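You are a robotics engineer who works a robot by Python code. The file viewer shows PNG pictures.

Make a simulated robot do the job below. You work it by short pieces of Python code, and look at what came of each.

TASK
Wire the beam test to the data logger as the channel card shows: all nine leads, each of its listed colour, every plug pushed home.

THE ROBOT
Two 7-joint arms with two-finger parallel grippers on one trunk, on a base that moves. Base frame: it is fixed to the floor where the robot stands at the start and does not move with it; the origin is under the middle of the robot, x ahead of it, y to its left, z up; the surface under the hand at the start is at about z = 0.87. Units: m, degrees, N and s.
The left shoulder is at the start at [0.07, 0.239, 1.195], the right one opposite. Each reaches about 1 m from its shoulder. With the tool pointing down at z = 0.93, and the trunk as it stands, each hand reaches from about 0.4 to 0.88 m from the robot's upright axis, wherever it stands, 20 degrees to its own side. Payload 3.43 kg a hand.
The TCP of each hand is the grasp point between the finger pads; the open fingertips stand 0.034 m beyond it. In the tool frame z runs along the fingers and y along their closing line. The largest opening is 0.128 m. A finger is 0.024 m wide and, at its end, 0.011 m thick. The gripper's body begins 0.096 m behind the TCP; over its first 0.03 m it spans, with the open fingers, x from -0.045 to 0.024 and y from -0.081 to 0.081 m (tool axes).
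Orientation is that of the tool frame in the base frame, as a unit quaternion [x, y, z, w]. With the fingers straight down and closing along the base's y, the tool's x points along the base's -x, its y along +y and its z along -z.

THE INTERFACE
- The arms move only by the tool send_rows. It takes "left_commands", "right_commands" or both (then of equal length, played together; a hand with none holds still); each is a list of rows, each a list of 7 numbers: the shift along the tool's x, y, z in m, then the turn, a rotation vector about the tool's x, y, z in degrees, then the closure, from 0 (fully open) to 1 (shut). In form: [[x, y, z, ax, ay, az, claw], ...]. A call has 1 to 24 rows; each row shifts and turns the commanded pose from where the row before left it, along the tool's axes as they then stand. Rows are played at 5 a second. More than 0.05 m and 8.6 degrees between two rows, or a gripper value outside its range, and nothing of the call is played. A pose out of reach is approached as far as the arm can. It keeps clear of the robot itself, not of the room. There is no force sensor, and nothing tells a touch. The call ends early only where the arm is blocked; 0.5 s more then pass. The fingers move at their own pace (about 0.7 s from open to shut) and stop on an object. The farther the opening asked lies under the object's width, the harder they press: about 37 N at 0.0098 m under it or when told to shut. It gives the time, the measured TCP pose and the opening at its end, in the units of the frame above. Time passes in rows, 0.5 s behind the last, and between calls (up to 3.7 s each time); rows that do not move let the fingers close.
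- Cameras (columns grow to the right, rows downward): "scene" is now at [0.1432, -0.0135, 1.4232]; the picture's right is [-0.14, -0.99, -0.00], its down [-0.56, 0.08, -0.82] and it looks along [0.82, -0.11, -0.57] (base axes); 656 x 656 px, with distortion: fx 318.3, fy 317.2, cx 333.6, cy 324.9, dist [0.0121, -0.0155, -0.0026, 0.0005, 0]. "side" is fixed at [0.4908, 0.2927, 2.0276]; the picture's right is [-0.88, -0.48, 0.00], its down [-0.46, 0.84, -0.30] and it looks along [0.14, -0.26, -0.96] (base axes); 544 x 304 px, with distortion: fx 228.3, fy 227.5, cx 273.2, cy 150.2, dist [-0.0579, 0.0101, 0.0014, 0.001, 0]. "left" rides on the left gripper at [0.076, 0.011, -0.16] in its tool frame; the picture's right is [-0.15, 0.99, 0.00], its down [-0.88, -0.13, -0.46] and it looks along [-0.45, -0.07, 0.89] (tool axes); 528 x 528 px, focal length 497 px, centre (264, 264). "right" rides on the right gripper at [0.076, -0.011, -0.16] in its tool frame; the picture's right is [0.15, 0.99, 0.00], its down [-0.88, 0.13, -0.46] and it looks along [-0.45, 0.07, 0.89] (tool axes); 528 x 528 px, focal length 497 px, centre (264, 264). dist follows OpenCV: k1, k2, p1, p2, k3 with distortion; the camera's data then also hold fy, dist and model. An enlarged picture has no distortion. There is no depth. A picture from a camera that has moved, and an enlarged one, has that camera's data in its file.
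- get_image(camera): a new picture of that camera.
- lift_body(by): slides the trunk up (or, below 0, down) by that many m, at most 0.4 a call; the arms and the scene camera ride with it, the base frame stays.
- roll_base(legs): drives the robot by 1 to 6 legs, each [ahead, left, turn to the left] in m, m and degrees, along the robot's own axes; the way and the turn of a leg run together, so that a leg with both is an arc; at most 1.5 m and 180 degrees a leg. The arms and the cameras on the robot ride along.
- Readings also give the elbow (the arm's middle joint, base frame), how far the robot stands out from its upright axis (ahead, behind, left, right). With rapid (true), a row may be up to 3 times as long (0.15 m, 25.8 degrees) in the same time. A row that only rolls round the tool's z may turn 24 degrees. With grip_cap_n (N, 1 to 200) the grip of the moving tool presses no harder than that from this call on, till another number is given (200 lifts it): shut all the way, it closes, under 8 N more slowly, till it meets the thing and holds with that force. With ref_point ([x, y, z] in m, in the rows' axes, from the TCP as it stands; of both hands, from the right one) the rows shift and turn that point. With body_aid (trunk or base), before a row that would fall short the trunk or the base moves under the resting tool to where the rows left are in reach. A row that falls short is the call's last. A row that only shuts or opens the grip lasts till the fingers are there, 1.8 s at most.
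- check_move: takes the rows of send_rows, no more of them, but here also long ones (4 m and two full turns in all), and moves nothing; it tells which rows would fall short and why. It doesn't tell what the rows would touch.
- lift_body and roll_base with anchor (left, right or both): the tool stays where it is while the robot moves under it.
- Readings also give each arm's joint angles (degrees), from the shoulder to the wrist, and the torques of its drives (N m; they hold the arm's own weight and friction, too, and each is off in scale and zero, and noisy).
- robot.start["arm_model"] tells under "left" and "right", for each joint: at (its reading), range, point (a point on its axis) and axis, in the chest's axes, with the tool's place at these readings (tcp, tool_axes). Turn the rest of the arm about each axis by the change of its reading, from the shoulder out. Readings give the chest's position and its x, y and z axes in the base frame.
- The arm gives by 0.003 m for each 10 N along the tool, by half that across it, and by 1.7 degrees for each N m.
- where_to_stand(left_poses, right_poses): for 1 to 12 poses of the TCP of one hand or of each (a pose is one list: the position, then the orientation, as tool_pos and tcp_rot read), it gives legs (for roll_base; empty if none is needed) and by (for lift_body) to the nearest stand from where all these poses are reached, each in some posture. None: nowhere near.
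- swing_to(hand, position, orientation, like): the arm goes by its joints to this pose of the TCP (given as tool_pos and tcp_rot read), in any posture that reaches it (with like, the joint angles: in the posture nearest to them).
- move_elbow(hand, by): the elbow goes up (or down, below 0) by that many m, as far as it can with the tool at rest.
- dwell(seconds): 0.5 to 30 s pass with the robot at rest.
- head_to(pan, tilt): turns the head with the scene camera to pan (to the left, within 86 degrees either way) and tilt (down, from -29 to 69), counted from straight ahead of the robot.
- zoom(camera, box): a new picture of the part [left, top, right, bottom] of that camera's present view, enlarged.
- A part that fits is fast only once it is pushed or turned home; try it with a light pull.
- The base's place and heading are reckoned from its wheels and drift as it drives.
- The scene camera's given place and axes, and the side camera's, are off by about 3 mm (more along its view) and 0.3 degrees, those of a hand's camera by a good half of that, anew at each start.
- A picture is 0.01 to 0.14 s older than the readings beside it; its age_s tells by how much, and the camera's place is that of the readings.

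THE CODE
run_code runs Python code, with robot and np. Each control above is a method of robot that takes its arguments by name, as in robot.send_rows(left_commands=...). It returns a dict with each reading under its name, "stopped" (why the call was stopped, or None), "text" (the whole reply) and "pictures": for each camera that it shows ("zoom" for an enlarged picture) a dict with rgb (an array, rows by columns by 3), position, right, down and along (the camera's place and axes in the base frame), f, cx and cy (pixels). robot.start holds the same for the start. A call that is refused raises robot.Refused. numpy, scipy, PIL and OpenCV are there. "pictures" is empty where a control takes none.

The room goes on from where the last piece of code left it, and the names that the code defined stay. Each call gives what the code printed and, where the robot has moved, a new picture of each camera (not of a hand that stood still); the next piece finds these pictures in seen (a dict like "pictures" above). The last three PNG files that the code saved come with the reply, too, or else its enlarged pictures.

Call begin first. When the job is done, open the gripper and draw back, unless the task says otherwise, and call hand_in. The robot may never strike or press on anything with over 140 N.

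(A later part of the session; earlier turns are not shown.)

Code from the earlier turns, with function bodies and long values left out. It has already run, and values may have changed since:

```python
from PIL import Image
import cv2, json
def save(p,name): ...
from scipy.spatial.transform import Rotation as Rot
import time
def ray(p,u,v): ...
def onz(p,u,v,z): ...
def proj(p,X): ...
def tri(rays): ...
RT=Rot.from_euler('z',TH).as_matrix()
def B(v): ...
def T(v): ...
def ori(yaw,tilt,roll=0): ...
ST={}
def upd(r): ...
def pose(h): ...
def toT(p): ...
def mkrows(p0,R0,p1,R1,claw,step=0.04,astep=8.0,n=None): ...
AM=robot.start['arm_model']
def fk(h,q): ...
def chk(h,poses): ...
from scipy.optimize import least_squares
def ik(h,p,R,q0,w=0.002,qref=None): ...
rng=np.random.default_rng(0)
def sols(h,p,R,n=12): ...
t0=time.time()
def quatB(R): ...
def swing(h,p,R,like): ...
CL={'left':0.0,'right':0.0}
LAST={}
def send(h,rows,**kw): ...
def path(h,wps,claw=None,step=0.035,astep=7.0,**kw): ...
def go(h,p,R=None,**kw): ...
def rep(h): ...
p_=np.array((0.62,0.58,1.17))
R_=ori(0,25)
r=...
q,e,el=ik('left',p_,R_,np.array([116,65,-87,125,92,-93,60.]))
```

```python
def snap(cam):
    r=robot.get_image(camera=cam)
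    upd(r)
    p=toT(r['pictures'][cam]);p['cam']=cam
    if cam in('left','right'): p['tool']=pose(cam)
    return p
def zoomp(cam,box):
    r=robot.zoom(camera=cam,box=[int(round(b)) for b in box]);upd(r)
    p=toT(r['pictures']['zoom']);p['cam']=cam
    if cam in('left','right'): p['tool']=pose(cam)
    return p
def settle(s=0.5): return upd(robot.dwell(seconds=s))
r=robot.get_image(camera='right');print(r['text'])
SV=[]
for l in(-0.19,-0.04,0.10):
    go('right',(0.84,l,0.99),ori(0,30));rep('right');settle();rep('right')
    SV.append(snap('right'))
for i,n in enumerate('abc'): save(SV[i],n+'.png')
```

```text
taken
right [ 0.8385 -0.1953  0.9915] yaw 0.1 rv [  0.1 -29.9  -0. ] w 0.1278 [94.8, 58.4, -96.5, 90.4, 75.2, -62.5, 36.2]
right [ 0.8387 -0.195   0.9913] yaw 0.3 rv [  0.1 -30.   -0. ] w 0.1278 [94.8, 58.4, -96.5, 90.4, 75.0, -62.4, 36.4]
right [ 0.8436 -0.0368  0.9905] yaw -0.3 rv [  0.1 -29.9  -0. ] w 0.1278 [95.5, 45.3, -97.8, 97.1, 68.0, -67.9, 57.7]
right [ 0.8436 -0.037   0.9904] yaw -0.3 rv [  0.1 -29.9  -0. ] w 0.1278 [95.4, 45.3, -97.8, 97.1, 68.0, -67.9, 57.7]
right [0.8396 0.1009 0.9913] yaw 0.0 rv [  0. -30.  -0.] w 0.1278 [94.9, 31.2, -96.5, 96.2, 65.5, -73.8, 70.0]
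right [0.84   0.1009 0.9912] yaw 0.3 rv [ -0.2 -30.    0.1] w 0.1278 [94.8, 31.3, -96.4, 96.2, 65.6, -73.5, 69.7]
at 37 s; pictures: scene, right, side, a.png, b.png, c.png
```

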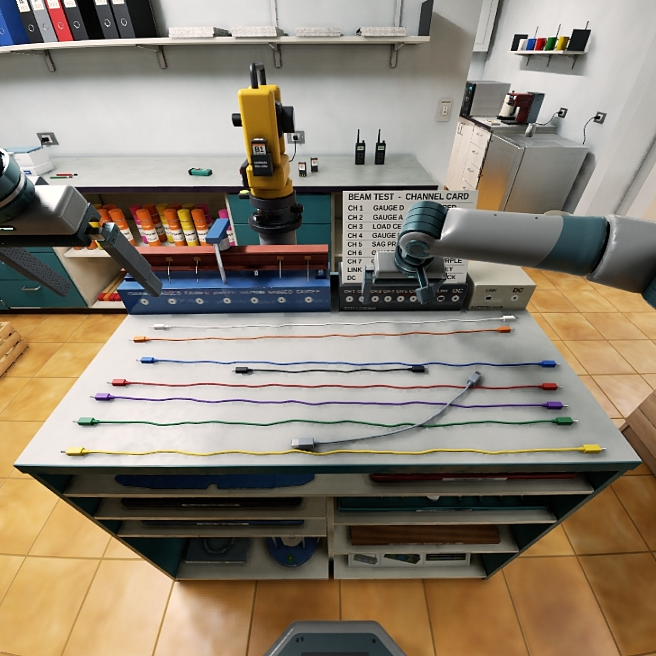

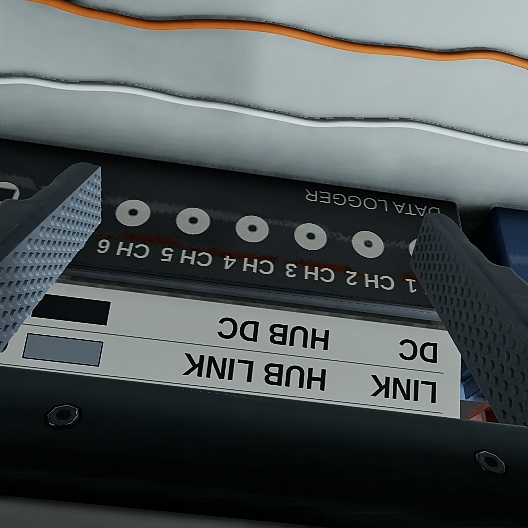

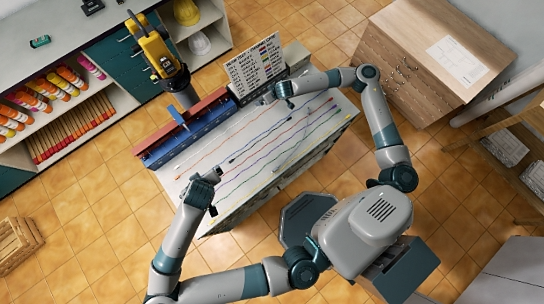

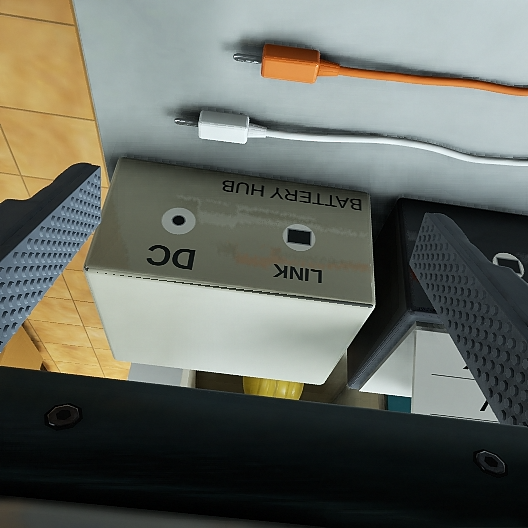

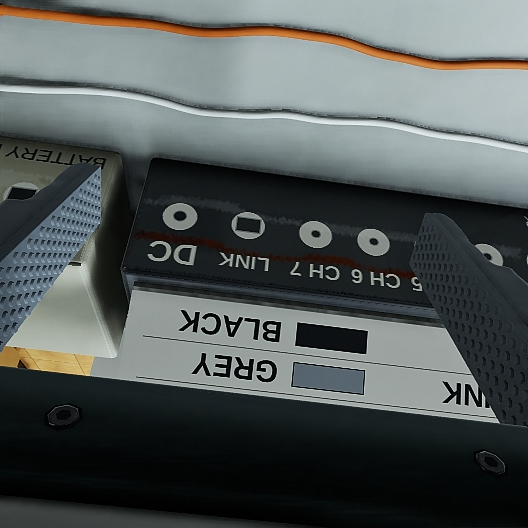

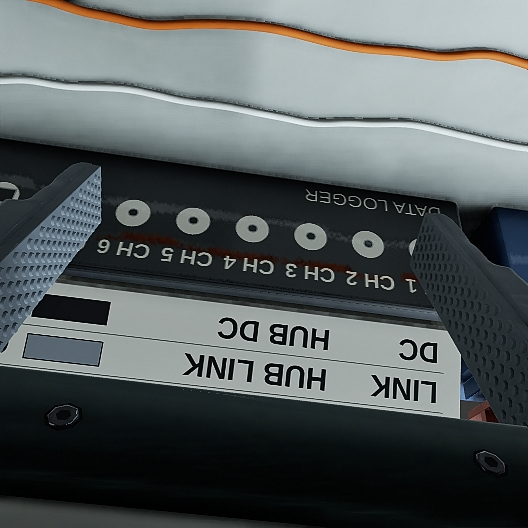

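```python
def goc(h,p,R=None,tol=0.0008,n=3,verbose=False,**kw):
    p=np.array(p,float)
    if R is None: R=pose(h)[1]
    for i in range(n):
        r=go(h,p,R,**kw)
        e=pose(h)[0]-p;ea=np.degrees(Rot.from_matrix(R.T@pose(h)[1]).as_rotvec())
        if verbose: print('  err mm',(e*1000).round(1),ea.round(2))
        if r['stopped'] or np.abs(e).max()<tol: break
    return r
for p_,R_ in [((0.84,0.15,0.99),ori(0,30)),((0.86,0.13,0.94),ori(0,45)),((0.86,0.04,0.94),ori(0,45)),((0.86,-0.05,0.94),ori(0,45)),((0.86,-0.13,0.94),ori(0,45)),((0.86,-0.2,0.94),ori(0,45)),((0.86,-0.2,0.98),ori(-25,20)),((0.86,-0.06,0.98),ori(25,20)),((0.86,0.02,0.98),ori(-25,20)),((0.86,0.14,0.98),ori(25,20))]:
    print(p_);goc('right',p_,R_,verbose=True);settle();print('  after',((pose('right')[0]-p_)*1000).round(1), ST['chest position'])
    SV.append(snap('right'))
def grid(ps,name,cols=2,scale=1.0):
    ims=[p['rgb'] if isinstance(p,dict) else p for p in ps]
    while len(ims)%cols: ims.append(np.zeros_like(ims[0]))
    im=np.vstack([np.hstack(ims[i:i+cols]) for i in range(0,len(ims),cols)])
    if scale!=1: im=cv2.resize(im,None,fx=scale,fy=scale,interpolation=cv2.INTER_AREA)
    Image.fromarray(im).save(name)
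grid(SV[3:7],'a.png');grid(SV[7:11],'b.png');grid(SV[11:],'c.png')
```

```text
(0.84, 0.15, 0.99)
  err mm [-1.4 -0.3 -1. ] [0.64 0.23 0.27]
  err mm [-1.  -1.7  0.2] [-0.14 -0.13 -0.11]
  err mm [-0.8 -0.3 -1.1] [-0.14 -0.13 -0.11]
  after [-0.9 -0.1 -1.1] [0.182, 0.187, 1.2015]
(0.86, 0.13, 0.94)
  err mm [ 1.3 -1.6  0.1] [ 0.05 -0.1  -0.14]
  err mm [ 1.5  0.7 -1.7] [-0.26  0.1   0.23]
  err mm [-0.4  2.4  0.3] [ 0.17 -0.02 -0.2 ]
  after [-0.3  2.3  0.4] [0.1819, 0.1869, 1.2015]
(0.86, 0.04, 0.94)
  err mm [-0.8 -0.4 -1. ] [ 0.21 -0.01 -0.09]
  err mm [ 0.2 -0.5  0.9] [-0.24  0.2   0.22]
  err mm [0.1 1.4 0.3] [-0.26 -0.28  0.13]
  after [-0.1  1.3  0.2] [0.1813, 0.1881, 1.1941]
(0.86, -0.05, 0.94)
  err mm [ 1.7 -1.5 -2.6] [ 0.1   0.25 -0.19]
  err mm [0.2 0.2 1.6] [ 0.18 -0.26 -0.05]
  err mm [-0.8  0.4 -0.5] [-0.08  0.34  0.25]
  after [-0.6  0.6 -0.4] [0.1812, 0.188, 1.1983]
(0.86, -0.13, 0.94)
  err mm [0.  0.1 0.6] [-0.01 -0.26 -0.22]
  after [-0.   0.1  0.8] [0.1822, 0.1868, 1.1993]
(0.86, -0.2, 0.94)
  err mm [-2.2 -1.8  0. ] [0.36 0.12 0.21]
  err mm [1.7 1.7 0.6] [ 0.   -0.11 -0.25]
  err mm [-1.3 -1.   0.1] [-0.25 -0.14  0.37]
  after [-0.7 -2.7 -1.6] [0.1817, 0.1871, 1.1923]
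(0.86, -0.2, 0.98)
  err mm [2.  2.4 1.3] [0.16 0.06 0.14]
  err mm [ 0.4 -1.1 -1. ] [0.25 0.01 0.02]
  err mm [-1.1  1.5  1.7] [-0.29  0.35 -0.3 ]
  after [-1.1  1.4  1.7] [0.1821, 0.1872, 1.1923]
(0.86, -0.06, 0.98)
  err mm [-0.1  2.1 -2.3] [ 0.81 -0.27  0.16]
  err mm [-0.4 -1.9  0.6] [-0.43  0.07 -0.2 ]
  err mm [ 0.7 -0.8  1.7] [-0.11  0.3   0.33]
  after [ 0.8 -0.7  1.8] [0.1819, 0.1863, 1.1932]
(0.86, 0.02, 0.98)
  err mm [-1.8  2.1 -0.6] [-0.12 -0.07  0.24]
  err mm [ 0.6 -1.5  0.3] [ 0.18 -0.26 -0.44]
  err mm [-0.3 -0.2 -0.6] [-0.03  0.13  0.22]
  after [-0.6  0.6 -0.5] [0.1836, 0.1884, 1.1902]
(0.86, 0.14, 0.98)
  err mm [ 0.6 -0.7 -0.8] [-0.05 -0.04 -0.03]
  err mm [-0.3 -0.3 -0.6] [ 0.07 -0.39 -0.06]
  after [-0.3 -0.3 -0.5] [0.1825, 0.1874, 1.1921]
at 70 s; pictures: scene, right, side, a.png, b.png, c.png
```

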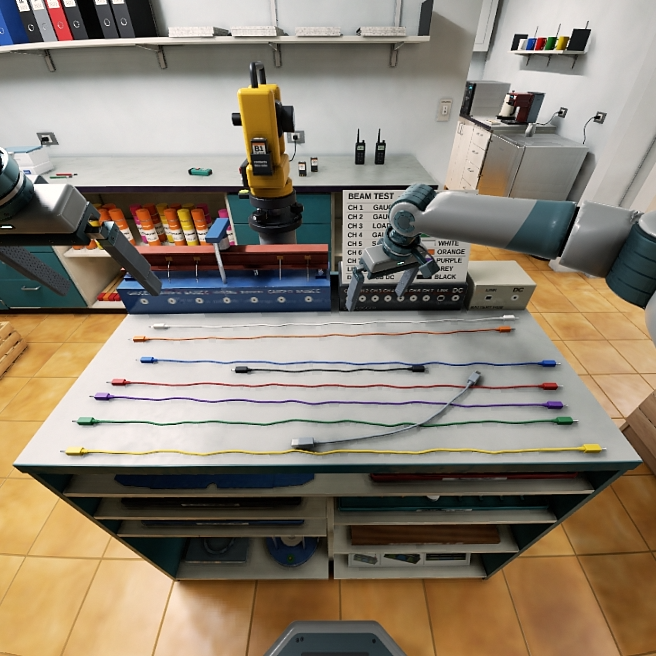

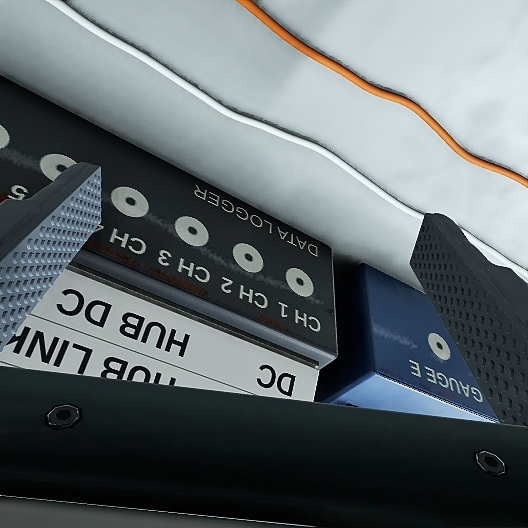

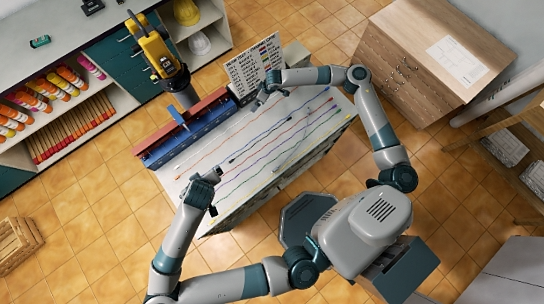

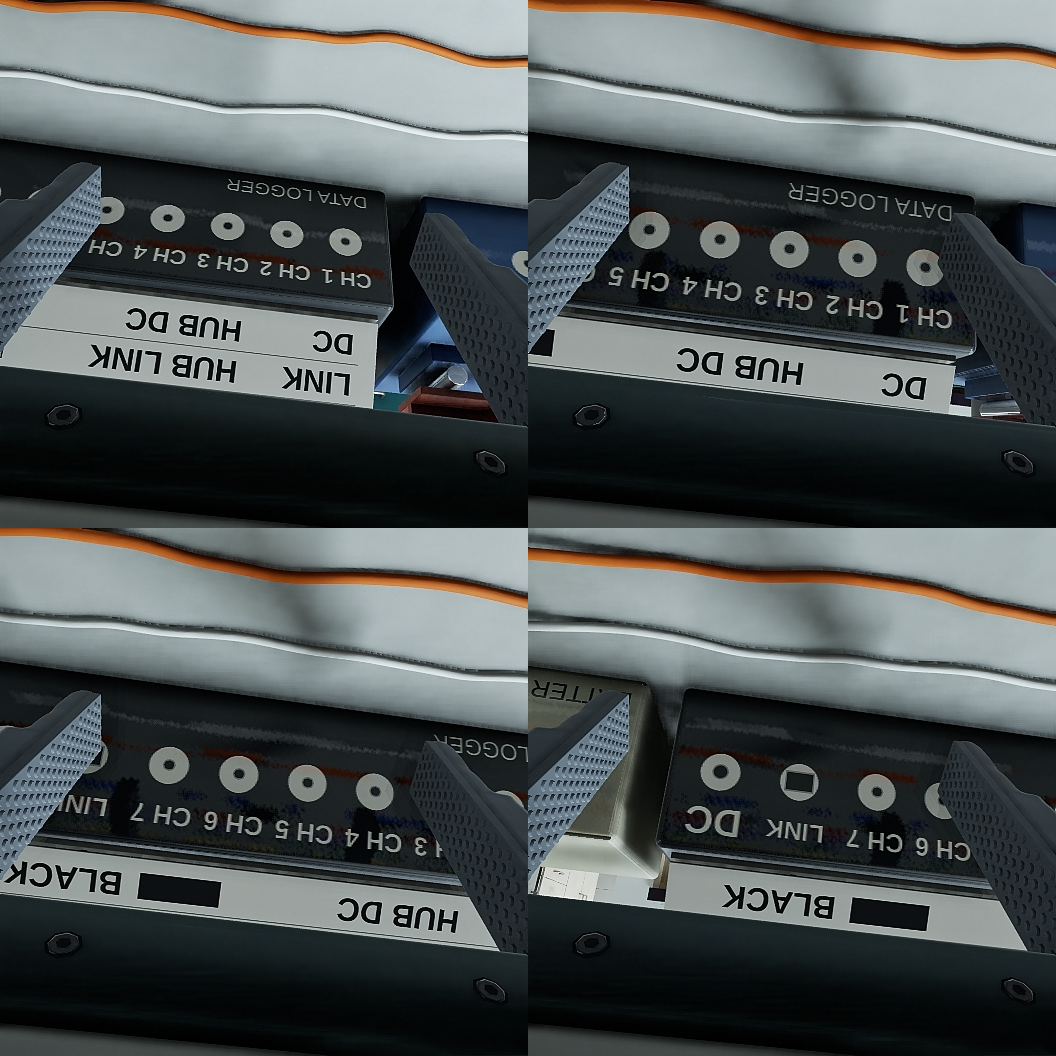

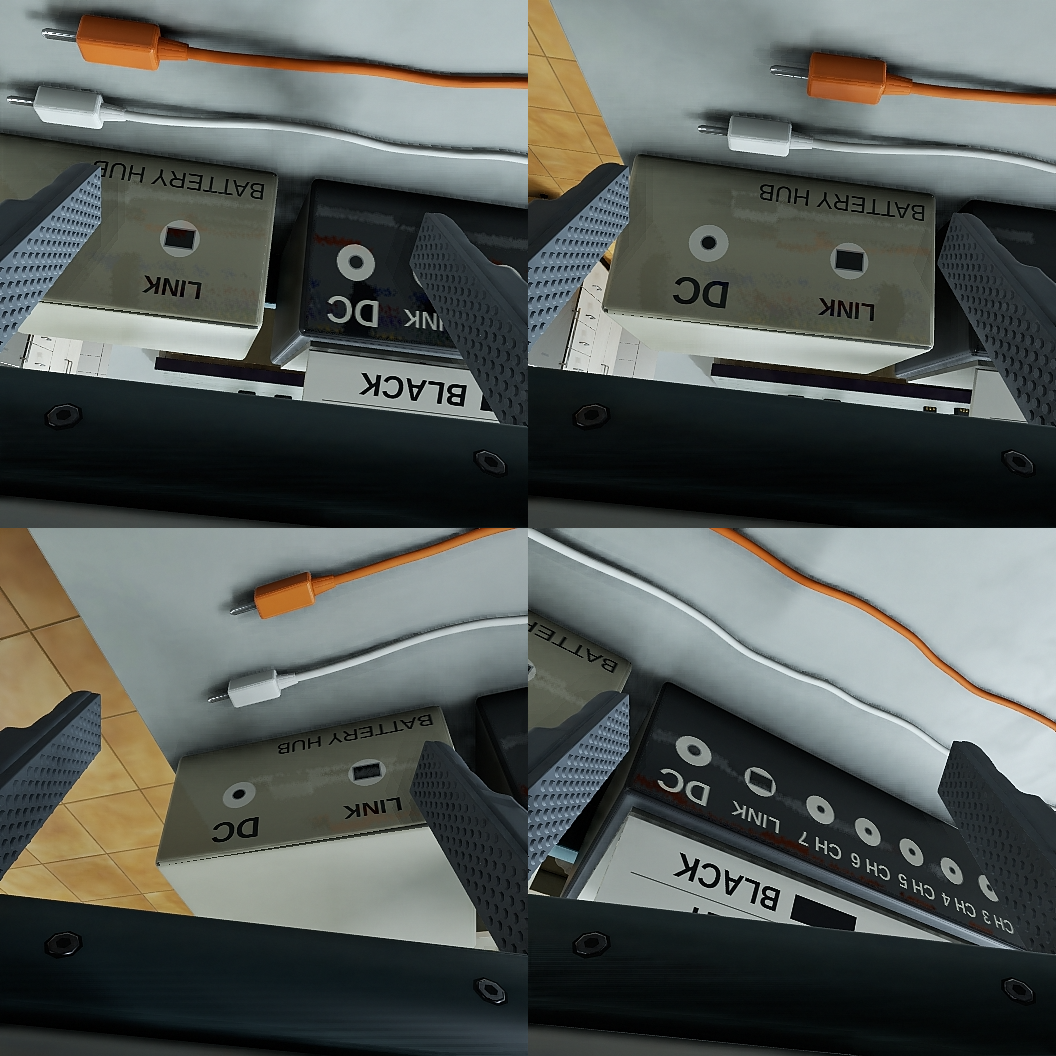

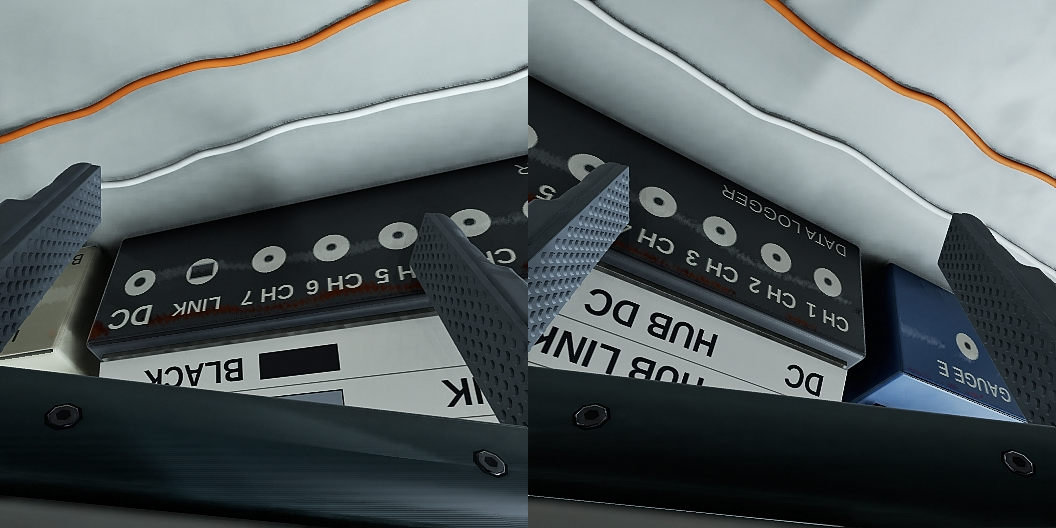

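```python
go('right',(0.72,-0.12,1.08),ori(0,25))
SL=[]
for p_,R_ in [((0.84,0.70,0.99),ori(0,30)),((0.84,0.55,0.99),ori(0,30)),((0.84,0.42,0.99),ori(0,30)),((0.84,0.3,0.99),ori(0,30)),((0.86,0.32,0.94),ori(0,45)),((0.86,0.45,0.94),ori(0,45)),((0.86,0.58,0.94),ori(0,45)),((0.86,0.7,0.94),ori(0,45)),((0.85,0.7,0.98),ori(25,20)),((0.85,0.6,0.98),ori(-25,20)),((0.85,0.45,0.98),ori(25,20)),((0.85,0.36,0.98),ori(-20,20))]:
    r=go('left',p_,R_);settle();rep('left')
    if r['stopped']: break
    SL.append(snap('left'))
grid(SL[0:4],'a.png');grid(SL[4:8],'b.png');grid(SL[8:],'c.png')
print(tri([ray(SV[0],178,220),ray(SV[8],709-528,243),ray(SV[9],239,794-528)]))
print(tri([ray(SV[0],299,237),ray(SV[8],849-528,260),ray(SV[9],367,772-528)]))
print(tri([ray(SV[1],180,215),ray(SV[6],720-528,772-528),ray(SV[11],140,282)]))
print(tri([ray(SV[1],316,234),ray(SV[6],877-528,792-528),ray(SV[11],269,259)]))
print(tri([ray(SV[3],345,241),ray(SV[4],925-528,268),ray(SV[12],827-528,282)]))
```

```text
left [0.843  0.7015 0.9912] yaw -0.3 rv [  0.2 -29.9  -0.1] w 0.1279 [91.0, 59.2, -90.9, 87.4, 75.5, -63.5, 31.4]
left [0.8388 0.5462 0.9901] yaw 0.2 rv [ -0.3 -30.    0.1] w 0.1279 [91.1, 48.0, -91.8, 97.4, 66.5, -70.0, 53.9]
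left [0.8392 0.421  0.9899] yaw 0.2 rv [ -0.3 -30.    0.1] w 0.1279 [90.1, 34.9, -90.8, 97.1, 62.5, -75.9, 65.9]
left [0.8395 0.3006 0.9888] yaw -0.2 rv [  0.3 -30.3  -0.1] w 0.1279 [89.9, 21.5, -91.1, 91.9, 60.8, -78.7, 73.3]
left [0.8624 0.3231 0.9391] yaw -0.1 rv [ -0.1 -44.7   0. ] w 0.1279 [84.5, 24.7, -95.1, 97.1, 39.1, -73.1, 82.4]
left [0.8576 0.449  0.9411] yaw -0.1 rv [ -0.  -45.3   0. ] w 0.1279 [84.8, 39.9, -96.1, 102.9, 39.4, -65.3, 76.7]
left [0.8581 0.5804 0.9401] yaw 0.3 rv [  0.3 -44.9  -0.1] w 0.1279 [85.2, 52.9, -96.6, 100.6, 44.8, -54.1, 65.2]
left [0.8629 0.6995 0.939 ] yaw 0.2 rv [ -0.1 -45.1   0. ] w 0.1279 [86.5, 61.3, -98.5, 92.6, 54.4, -43.0, 49.1]
left [0.8469 0.6963 0.9817] yaw 24.8 rv [ -0.1 -19.9   0. ] w 0.1279 [96.7, 50.4, -99.1, 78.8, 78.5, -74.9, 55.2]
left [0.8514 0.6032 0.978 ] yaw -24.9 rv [  0.3 -20.   -0. ] w 0.1279 [91.5, 48.8, -92.3, 79.8, 89.1, -68.8, 6.4]
left [0.8501 0.4494 0.9826] yaw 24.6 rv [ -0.1 -20.5   0. ] w 0.1279 [95.5, 30.0, -97.1, 84.6, 74.7, -82.4, 80.7]
left [0.8522 0.3593 0.9775] yaw -19.8 rv [  0.1 -19.9  -0. ] w 0.1279 [93.9, 27.2, -94.0, 83.6, 81.3, -72.1, 38.5]
(array([ 0.9299, -0.239 ,  0.9146]), [0.0002196894695990629, 0.00014657632275511524, 9.608833899338353e-05])
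(array([ 0.9309, -0.1672,  0.9138]), [0.0004460585669841935, 0.00027768381512331697, 0.00018022641098423272])
(array([ 0.9285, -0.0811,  0.9151]), [0.0003448845333826866, 0.00015445337811461965, 0.0004955767778830938])
(array([ 0.9283, -0.0013,  0.9154]), [0.00011324979940050816, 0.0006272538686697777, 0.0007229312585588509])
(array([0.9278, 0.2035, 0.9154]), [0.0006092858198602727, 0.0007585441302836689, 0.0007051086015496285])
at 100 s; pictures: scene, right, left, side, a.png, b.png, c.png
```

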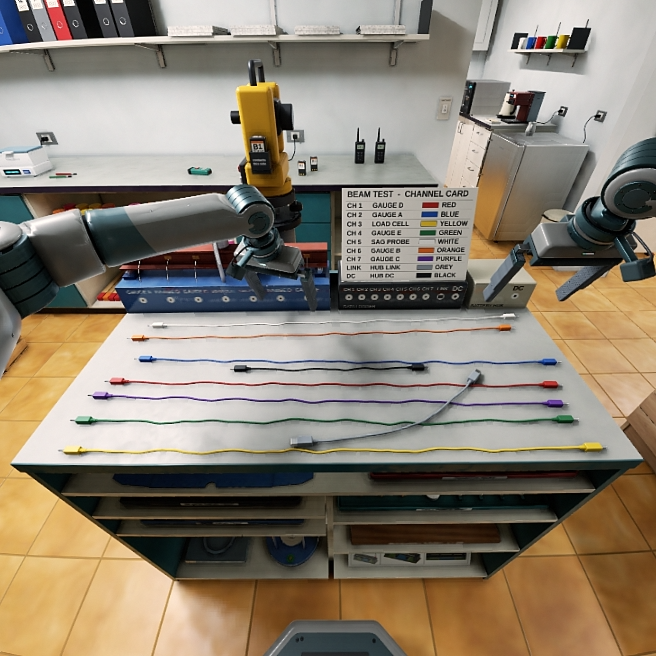

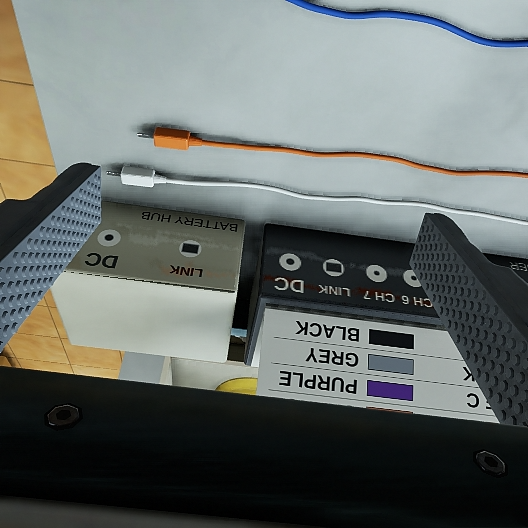

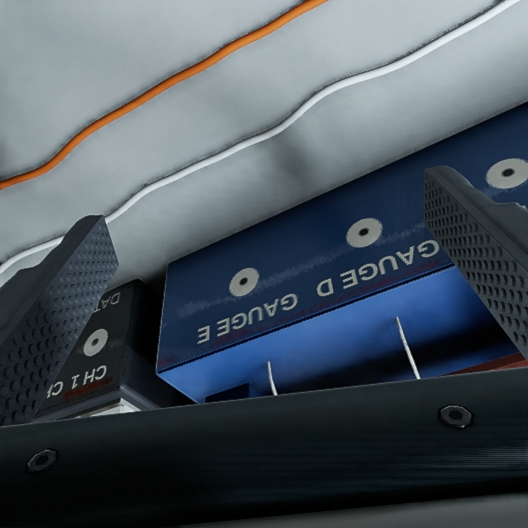

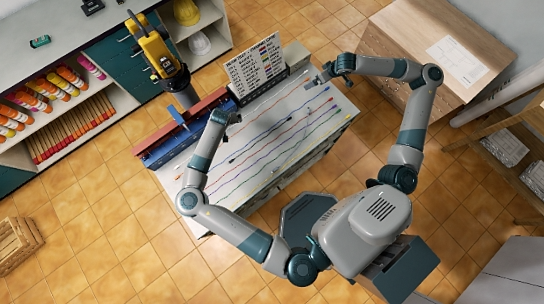

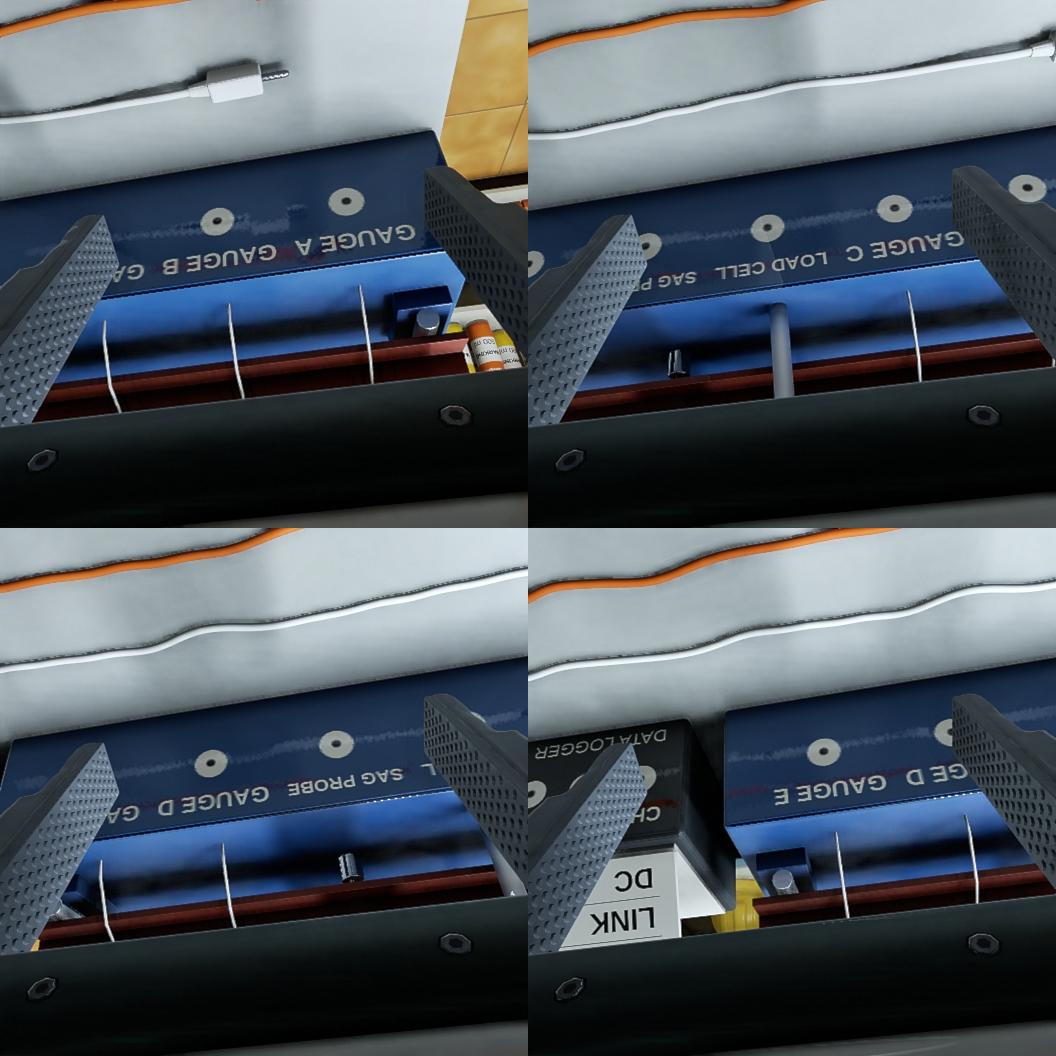

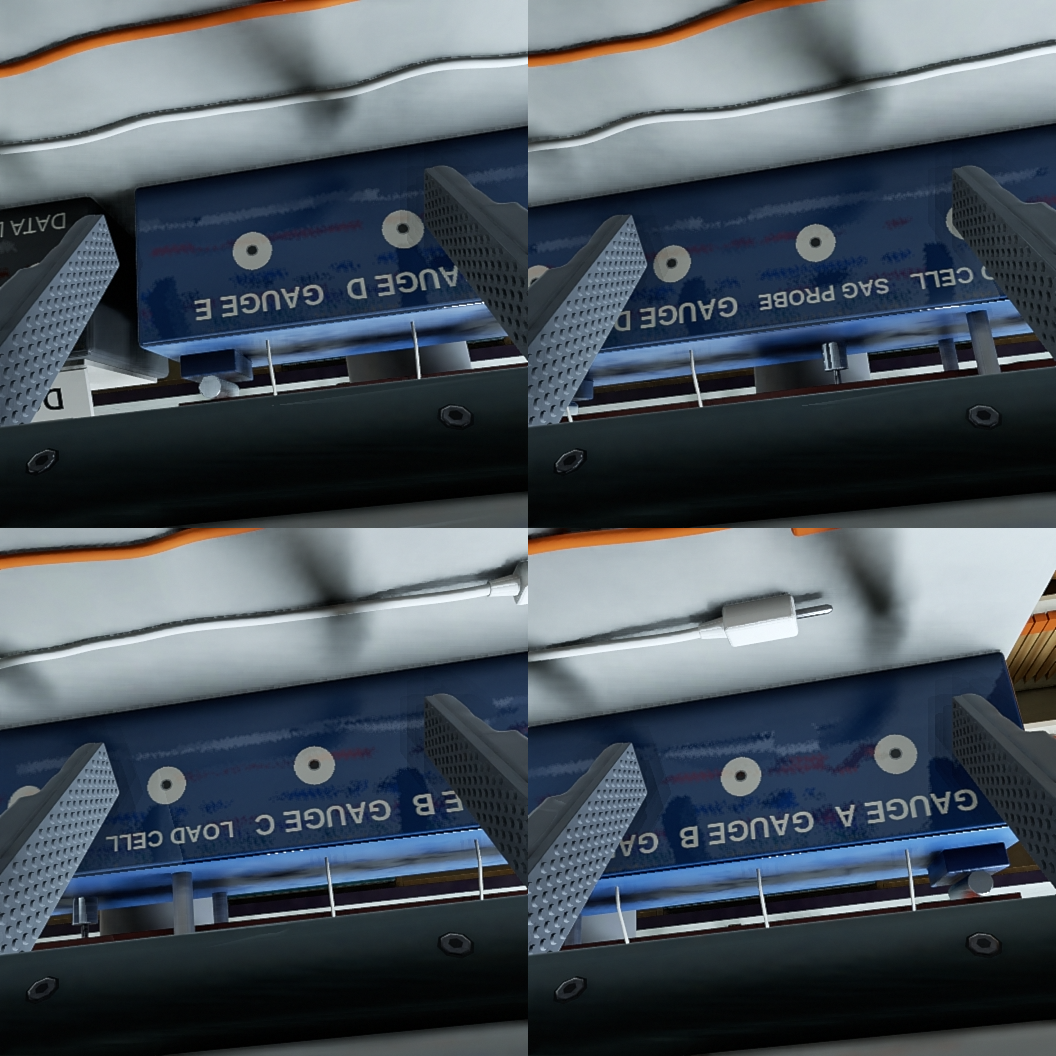

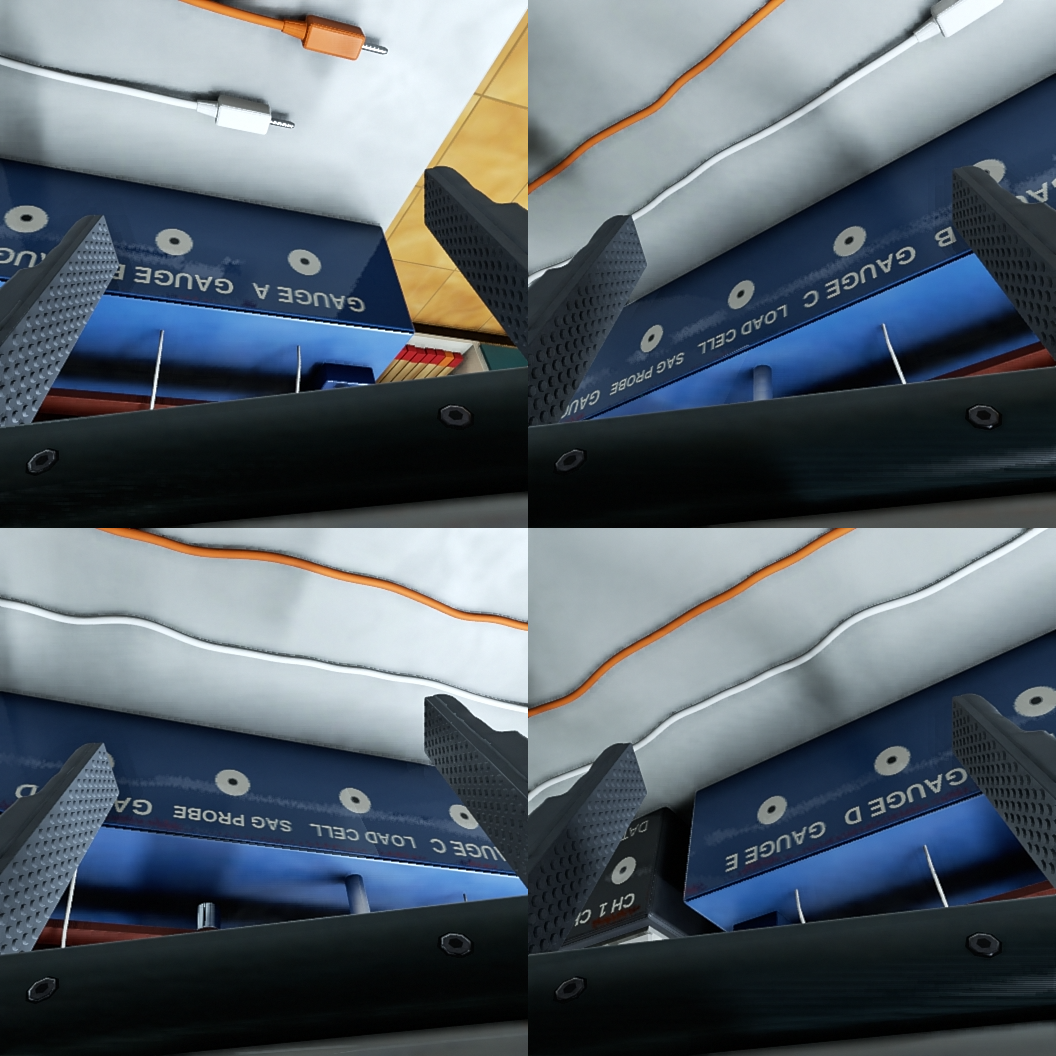

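```python
A_=tri([ray(SL[0],346,201),ray(SL[7],895-528,753-528),ray(SL[8],304,261)]);E_=tri([ray(SL[3],823-528,751-528),ray(SL[4],252,250),ray(SL[11],244,282)]);print(A_,E_)
SK={}
for i,n in enumerate(['A','B','C','LOAD','SAG','D','E']): SK[n]=A_[0]+(E_[0]-A_[0])*i/6
for i in range(7): SK['CH%d'%(i+1)]=np.array([0.928,0.2035-0.034*i,0.9153])
SK['LINK']=np.array([0.9284,-0.041,0.9153]);SK['DC']=np.array([0.9285,-0.0811,0.9151])
SK['HLINK']=np.array([0.9305,-0.1672,0.914]);SK['HDC']=np.array([0.9305,-0.239,0.9146])
def projN(p,X):
    X=np.asarray(X,float)-p['position'];z=X@p['along']
    if 'dist' in p:
        x=(X@p['right'])/z;y=(X@p['down'])/z;k1,k2,p1,p2,k3=p['dist'];r2=x*x+y*y;g=1+k1*r2+k2*r2*r2
        return np.stack([p['cx']+p['f']*(x*g+2*p1*x*y+p2*(r2+2*x*x)),p['cy']+p['fy']*(y*g+p1*(r2+2*y*y)+2*p2*x*y)],-1)
    return np.stack([p['cx']+p['f']*(X@p['right'])/z,p['cy']+p['f']*(X@p['down'])/z],-1)
def rect(p,c,ex,ey,half=(0.016,0.016),res=0.0001):
    nx=int(round(half[0]/res));ny=int(round(half[1]/res))
    a=np.arange(-nx,nx+1)*res;b=np.arange(-ny,ny+1)*res
    X=np.array(c)[None,None]+a[None,:,None]*np.array(ex)[None,None]+b[:,None,None]*np.array(ey)[None,None]
    uv=projN(p,X).astype(np.float32)
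    return cv2.remap(p['rgb'],uv[...,0],uv[...,1],cv2.INTER_CUBIC)
EX=np.array([0,-1.,0]);EY=np.array([0,0,-1.])
from scipy.ndimage import map_coordinates,gaussian_filter
def ring(p,c,r0=0.0095,search=0.005,minin=0.45,dbg=False):
    res=0.0001
    im=rect(p,c,EX,EY,(0.018,0.018),res);g=gaussian_filter(im.astype(float).mean(2),2.0);n=g.shape[0]//2
    th=np.linspace(0,2*np.pi,72,endpoint=False);cs,sn=np.cos(th),np.sin(th);R=r0/res
    best=None;s=int(search/res)
    xs=np.arange(-s,s+1,4);XX,YY=np.meshgrid(xs,xs)
    def samp(rr): return map_coordinates(g,[n+YY[...,None]+rr*sn,n+XX[...,None]+rr*cs],order=1)
    sc=np.clip(samp(R-8)-samp(R+8),-20,40).mean(-1)
    i,j=np.unravel_index(sc.argmax(),sc.shape);cx,cy=XX[i,j],YY[i,j]
    rr=np.arange(R-14,R+14.1,0.5)
    for it in range(2):
        pr=map_coordinates(g,[n+cy+rr[None]*sn[:,None],n+cx+rr[None]*cs[:,None]],order=1)
        gr=-np.gradient(pr,axis=1);k=gr.argmax(1);st=pr[:,6]-pr[:,-7]
        w=np.clip(gr-0.5*gr.max(1,keepdims=True),0,None)+1e-9;re=(w*rr).sum(1)/w.sum(1)
        ok=(st>12)&(k>1)&(k<len(rr)-2)
        if ok.sum()<12: return None
        px=cx+re*cs;py=cy+re*sn
        s_=least_squares(lambda v:np.r_[(np.hypot(px-v[0],py-v[1])-v[2])[ok],(v[2]-R)*0.3],[cx,cy,R],loss='cauchy',f_scale=1.5)
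        cx,cy,Rf=s_.x
    inl=(ok&(np.abs(np.hypot(px-cx,py-cy)-Rf)<3)).mean()
    if inl<minin: return None
    X=np.array(c)+cx*res*EX+cy*res*EY
    return dict(uv=projN(p,X),X=X,r=Rf*res,inl=inl,im=im)
OBS=[];ALL=SV+SL
for i,p in enumerate(ALL):
    out=[]
    for n,c in SK.items():
        uv=projN(p,c)
        if not(20<uv[0]<508 and 20<uv[1]<370): continue
        o=ring(p,c,minin=0.75)
        if o: OBS.append((i,n,o['uv']));out.append('%s(%.1f,%.1f r%.1f)'%(n,*((o['X']-c)[1:]*1000),o['r']*1000))
    print(i,p['cam'],' '.join(out))
```

```text
(array([0.9135, 0.7452, 0.9156]), [0.0014545071359503288, 0.0003307232269117339, 0.0016613239956963662]) (array([0.9242, 0.3123, 0.9158]), [0.0010628346517914608, 0.0007983342858821716, 0.0008595856988016127])
0 right HLINK(0.2,-0.1 r9.8) HDC(0.3,-0.3 r9.8)
1 right CH6(-0.5,0.1 r9.7) CH7(-1.2,0.2 r9.7) LINK(-0.4,0.1 r9.7) DC(0.1,0.4 r9.8)
2 right CH2(0.4,-1.4 r9.8) CH3(-0.6,-1.3 r9.8) CH4(-1.4,-1.1 r9.7) CH5(-2.1,-0.9 r9.7) CH6(-2.8,-0.8 r9.7)
3 right CH1(0.3,-0.6 r9.8) CH2(-0.8,-0.5 r9.8) CH3(-1.5,-0.4 r9.7) CH4(-2.2,-0.3 r9.7)
4 right CH1(0.5,0.1 r9.8) CH2(-0.8,0.2 r9.8) CH3(-1.8,0.3 r9.8) CH4(-2.7,0.3 r9.8) CH5(-3.5,0.4 r9.8)
5 right CH4(0.4,0.3 r9.8) CH5(-0.4,0.3 r9.8) CH6(-1.2,0.3 r9.8) CH7(-2.0,0.4 r9.8)
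6 right CH7(-0.8,-0.5 r9.8) LINK(-0.2,-0.6 r9.8) DC(0.1,-0.4 r9.8)
7 right DC(4.3,1.1 r9.8) HLINK(0.5,1.5 r9.8)
8 right HLINK(-0.4,0.1 r9.9) HDC(-0.5,-0.4 r9.8)
9 right HLINK(-0.4,-0.1 r9.9) HDC(-0.4,-0.4 r9.8)
10 right CH4(2.0,-0.3 r9.7) CH5(1.2,-0.2 r9.7) CH6(0.3,-0.2 r9.8) CH7(-0.4,-0.1 r9.7) LINK(0.5,-0.4 r9.8) DC(0.9,-0.2 r9.8)
11 right CH4(0.7,0.4 r9.7) CH5(-0.1,0.5 r9.7) CH6(-0.8,0.6 r9.7) CH7(-1.4,0.7 r9.7) LINK(-0.8,0.4 r9.7) DC(-0.3,0.6 r9.8)
12 right E(0.2,0.9 r9.8) CH1(-0.4,-0.2 r9.8) CH2(-1.6,-0.1 r9.8) CH3(-2.3,0.1 r9.8) CH4(-3.0,0.4 r9.7)
13 left A(-0.5,-1.6 r9.8) B(-1.6,-1.7 r9.8)
14 left B(1.1,-2.4 r9.8) C(0.1,-2.4 r9.8) LOAD(-1.0,-2.3 r9.7)
15 left SAG(-0.1,2.0 r9.7) D(-0.5,2.0 r9.6)
16 left E(1.2,0.4 r9.7)
17 left D(0.4,-0.7 r9.8) E(-0.6,-0.6 r9.8)
18 left SAG(1.0,-0.3 r9.7) D(0.2,-0.3 r9.7)
19 left C(0.5,1.0 r9.8) LOAD(-0.4,1.0 r9.7)
20 left A(-0.3,0.1 r9.7) B(-1.3,0.1 r9.7)
21 left A(0.6,2.4 r9.7) B(0.1,2.4 r9.7) C(-0.4,2.4 r9.6)
22 left C(0.2,1.5 r9.7) LOAD(-0.4,1.4 r9.6) SAG(-0.9,1.3 r9.6)
23 left LOAD(-0.0,0.7 r9.8) SAG(-0.5,0.6 r9.7)
24 left SAG(0.6,0.6 r9.7) D(-0.1,0.4 r9.7) E(-0.9,0.1 r9.7) CH1(-4.5,-1.2 r9.9)
at 100 s; pictures: none, as the robot has not moved
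```

```python
def camR(p):
    M=np.c_[p['right'],p['down'],p['along']];U,_,V=np.linalg.svd(M);return U@V
CT={}
for h in('left','right'):
    ps_=[p for p in ALL if p['cam']==h]
    ts=np.array([p['tool'][1].T@(p['position']-p['tool'][0]) for p in ps_]);Rs=Rot.from_matrix([p['tool'][1].T@camR(p) for p in ps_])
    CT[h]=(np.median(ts,0),Rs.mean().as_matrix());print(h,CT[h],ts.std(0)*1000,np.degrees((Rs*Rs.mean().inv()).magnitude()).round(2))
def tool_of(p):
    t,R=CT[p['cam']];Rt=camR(p)@R.T;return p['position']-Rt@t,Rt
MOUNT={'left':np.zeros(6),'right':np.zeros(6)}
def cam_from(p,tp,tR,m=None):
    h=p['cam'];m=MOUNT[h] if m is None else m
    t,R=CT[h];Rc=tR@Rot.from_rotvec(m[3:]).as_matrix()@R
    q=dict(p);q['position']=tp+tR@(t+m[:3]);q['right'],q['down'],q['along']=Rc.T;q['tool']=(tp,tR);return q
names=list(SK);TO=[tool_of(p) for p in ALL]
groups={'beam':['A','B','C','LOAD','SAG','D','E'],'log':['CH%d'%i for i in range(1,8)]+['LINK','DC'],'hub':['HLINK','HDC']}
def unpack(x):
    sk=dict(zip(names,x[:54].reshape(-1,3)));return sk,{'left':x[54:60],'right':x[60:66]},x[66:].reshape(-1,6)
def resid(x):
    sk,m,dv=unpack(x);cams=[cam_from(p,TO[i][0]+dv[i,:3],Rot.from_rotvec(dv[i,3:]).as_matrix()@TO[i][1],m[p['cam']]) for i,p in enumerate(ALL)]
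    r=[(projN(cams[i],sk[n])-uv)/0.2 for i,n,uv in OBS]
    r+=[dv[:,:3].ravel()/0.0009,dv[:,3:].ravel()/np.radians(0.2)]
    for h in m: r+=[m[h][:3]/0.0017,m[h][3:]/np.radians(0.17)]
    for g,ns in groups.items():
        P=np.array([sk[n] for n in ns]);r.append((P[:,2]-P[:,2].mean())/0.0001)
        if len(ns)>2:
            c=np.polyfit(P[:,1],P[:,0],1);r.append((P[:,0]-np.polyval(c,P[:,1]))/0.00005)
            r.append(np.diff(P[:7,1],2)/0.0001)
    return np.concatenate(r)
x0=np.r_[np.array([SK[n] for n in names]).ravel(),np.zeros(12+6*len(ALL))]
t0=time.time();s=least_squares(resid,x0,x_scale=0.001,max_nfev=15);print(time.time()-t0,s.cost,len(s.fun))
sk,m,dv=unpack(s.x)
for n in names: print(n,sk[n])
print({h:(m[h][:3]*1000,np.degrees(m[h][3:])) for h in m});print(dv[:,:3].std(0)*1000,np.degrees(dv[:,3:].std(0)),np.abs(s.fun[:2*len(OBS)]).max()*0.2,s.fun[:2*len(OBS)].std()*0.2)
for g,ns in groups.items():
    P=np.array([sk[n] for n in ns]);print(g,'yaw',-np.degrees(np.arctan(np.polyfit(P[:,1],P[:,0],1)[0])))
```

```text
left (array([ 0.076 ,  0.0117, -0.1598]), array([[-0.1467, -0.8802, -0.4514],
       [ 0.9892, -0.1303, -0.0673],
       [ 0.0004, -0.4564,  0.8898]])) [1.3685 0.9808 0.7947] [0.07 0.11 0.11 0.1  0.16 0.17 0.2  0.09 0.13 0.13 0.08 0.14]
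right (array([ 0.0754, -0.0112, -0.1596]), array([[ 0.1466, -0.8802, -0.4514],
       [ 0.9892,  0.1306,  0.0665],
       [ 0.0005, -0.4563,  0.8898]])) [0.7352 0.8668 0.9849] [0.11 0.07 0.21 0.23 0.13 0.2  0.11 0.08 0.12 0.12 0.22 0.16 0.1 ]
1.324934720993042 21.56026821277117 362
A [0.9129 0.745  0.9161]
B [0.9146 0.6729 0.9161]
C [0.9164 0.6007 0.9161]
LOAD [0.9181 0.5286 0.9161]
SAG [0.9199 0.4565 0.9161]
D [0.9216 0.3844 0.9161]
E [0.9234 0.3123 0.9161]
CH1 [0.9256 0.203  0.916 ]
CH2 [0.9258 0.1688 0.916 ]
CH3 [0.9259 0.1347 0.916 ]
CH4 [0.9261 0.1007 0.916 ]
CH5 [0.9262 0.0667 0.916 ]
CH6 [0.9263 0.0326 0.916 ]
CH7 [ 0.9265 -0.0014  0.916 ]
LINK [ 0.9267 -0.0404  0.916 ]
DC [ 0.9268 -0.0793  0.916 ]
HLINK [ 0.929  -0.1673  0.9152]
HDC [ 0.9293 -0.2377  0.9152]
{'left': (array([-0.6477, -0.265 ,  2.2076]), array([-0.0375, -0.0067, -0.0058])), 'right': (array([-1.3438,  1.0379,  3.283 ]), array([0.0494, 0.011 , 0.0287]))}
[0.4405 0.5911 0.6038] [0.0378 0.0582 0.0449] 0.08939731346782764 0.02540614585719439
beam yaw 1.3951969878289185
log yaw 0.23862938461809982
hub yaw 0.3014116715850228
at 100 s; pictures: none, as the robot has not moved
```

```python
SK={n:sk[n].copy() for n in names};MOUNT={h:m[h].copy() for h in m}
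def fix(p):
    q=cam_from(p,*tool_of(p));q['raw']=p;return q
def locate(p,only=None,minin=0.55,search=0.005,verbose=False,prior=None):
    q=fix(p) if 'raw' not in p else p
    if prior is not None: q=cam_from(q,*prior)
    tp,tR=q['tool'];obs=[]
    H,W=q['rgb'].shape[:2]
    for n,c in SK.items():
        if only and n not in only: continue
        if (c-q['position'])@q['along']<0.05: continue
        uv=projN(q,c)
        if not(12<uv[0]<W-12 and 12<uv[1]<H-12): continue
        o=ring(q,c,r0=0.00975,minin=minin,search=search)
        if o and abs(o['r']-0.00975)<0.0004: obs.append((n,o['uv'],o['inl']))
    if not obs: q['obs']=[];return q
    sc=q['f']/497
    def f(x):
        c=cam_from(q,tp+x[:3],Rot.from_rotvec(x[3:]).as_matrix()@tR)
        return np.concatenate([(projN(c,SK[n])-uv)/(0.15*sc) for n,uv,_ in obs]+[x[:3]/0.0009,x[3:]/np.radians(0.12)])
    s=least_squares(f,np.zeros(6),x_scale=0.001)
    out=cam_from(q,tp+s.x[:3],Rot.from_rotvec(s.x[3:]).as_matrix()@tR);out['obs']=obs
    if verbose: print([(n,round(i,2)) for n,_,i in obs],'dx',(s.x[:3]*1000).round(1),np.degrees(s.x[3:]).round(2),'cost %.1f'%s.cost)
    return out
go('left',(0.86,0.42,0.96),ori(0,25));settle()
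def obsv(tag):
    p=snap('left');q=locate(p)
    print(tag,'read',(pose('left')[0]*1000).round(1),'pic',(tool_of(p)[0]*1000).round(1),'loc',(q['tool'][0]*1000).round(2),[(n,uv.round(1)) for n,uv,_ in q['obs']])
obsv('0');obsv('0');settle();obsv('dwell')
for i in range(3):
    send('left',[[0,0,0,0,0,0,0]]);obsv('zero')
for i in range(4):
    send('left',[[0,0.0005,0,0,0,0,0]]);obsv('+.5y')
for i in range(2):
    send('left',[[0,-0.001,0,0,0,0,0]]);obsv('-1y')
send('left',[[0,0,-0.02,0,0,0,0]]);obsv('back');send('left',[[0,0,0.02,0,0,0,0]]);obsv('fwd');settle();obsv('dwell')
```

```text
0 read [859.1 421.7 960.9] pic [857.7 421.6 960.7] loc [858.69 422.13 960.53] [('SAG', array([342.2, 252.1])), ('D', array([201.3, 272.9]))]
0 read [859.1 421.7 960.9] pic [857.7 421.6 960.7] loc [858.68 422.13 960.54] [('SAG', array([342.2, 252.1])), ('D', array([201.3, 272.9]))]
dwell read [859.1 423.  960.8] pic [857.8 421.4 960.8] loc [858.67 421.86 960.73] [('SAG', array([342.7, 251.8])), ('D', array([201.9, 272.5]))]
zero read [859.2 423.2 960.9] pic [857.9 421.5 960.8] loc [858.93 422.04 960.68] [('SAG', array([342.4, 251.5])), ('D', array([201.5, 272.4]))]
zero read [859.2 423.3 960.8] pic [857.9 421.6 960.8] loc [858.94 422.13 960.6 ] [('SAG', array([342.2, 251.7])), ('D', array([201.2, 272.5]))]
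zero read [859.3 423.3 960.8] pic [857.8 421.7 960.8] loc [858.9  422.17 960.59] [('SAG', array([342.2, 251.8])), ('D', array([201.2, 272.6]))]
+.5y read [859.2 423.4 960.8] pic [857.8 421.7 960.8] loc [858.89 422.18 960.59] [('SAG', array([342.2, 251.8])), ('D', array([201.2, 272.6]))]
+.5y read [858.5 422.4 959.7] pic [858.9 422.9 959.1] loc [859.05 422.19 959.8 ] [('SAG', array([342.2, 253. ])), ('D', array([200.9, 273.7]))]
+.5y read [858.6 422.5 959.6] pic [859. 423. 959.] loc [859.14 422.33 959.64] [('SAG', array([341.9, 253.1])), ('D', array([200.6, 273.9]))]
+.5y read [858.5 422.6 959.6] pic [859.  423.1 959. ] loc [859.14 422.38 959.56] [('SAG', array([341.8, 253.3])), ('D', array([200.5, 274.1]))]
-1y read [858.  421.3 959.1] pic [857.5 420.  958.8] loc [858.17 420.86 959.47] [('SAG', array([345. , 253.7])), ('D', array([203.9, 274.5]))]
-1y read [858.6 420.1 959.2] pic [858.  419.9 959.5] loc [858.33 420.04 959.49] [('SAG', array([346.7, 253.4])), ('D', array([205.5, 274.2]))]
back read [848.3 421.2 979. ] pic [847.3 422.6 978.6] loc [848.04 421.62 978.6 ] [('SAG', array([338.1, 238.5])), ('D', array([207.3, 258. ]))]
fwd read [858.6 421.5 958.4] pic [858.  421.3 959.2] loc [857.59 420.62 959.31] [('SAG', array([345.5, 255. ])), ('D', array([204.6, 275.7]))]
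dwell read [858.5 421.3 958.3] pic [858.  421.  959.1] loc [857.52 420.38 959.25] [('SAG', array([346., 255.])), ('D', array([205.1, 275.7]))]
at 108 s; pictures: scene, left, side
```

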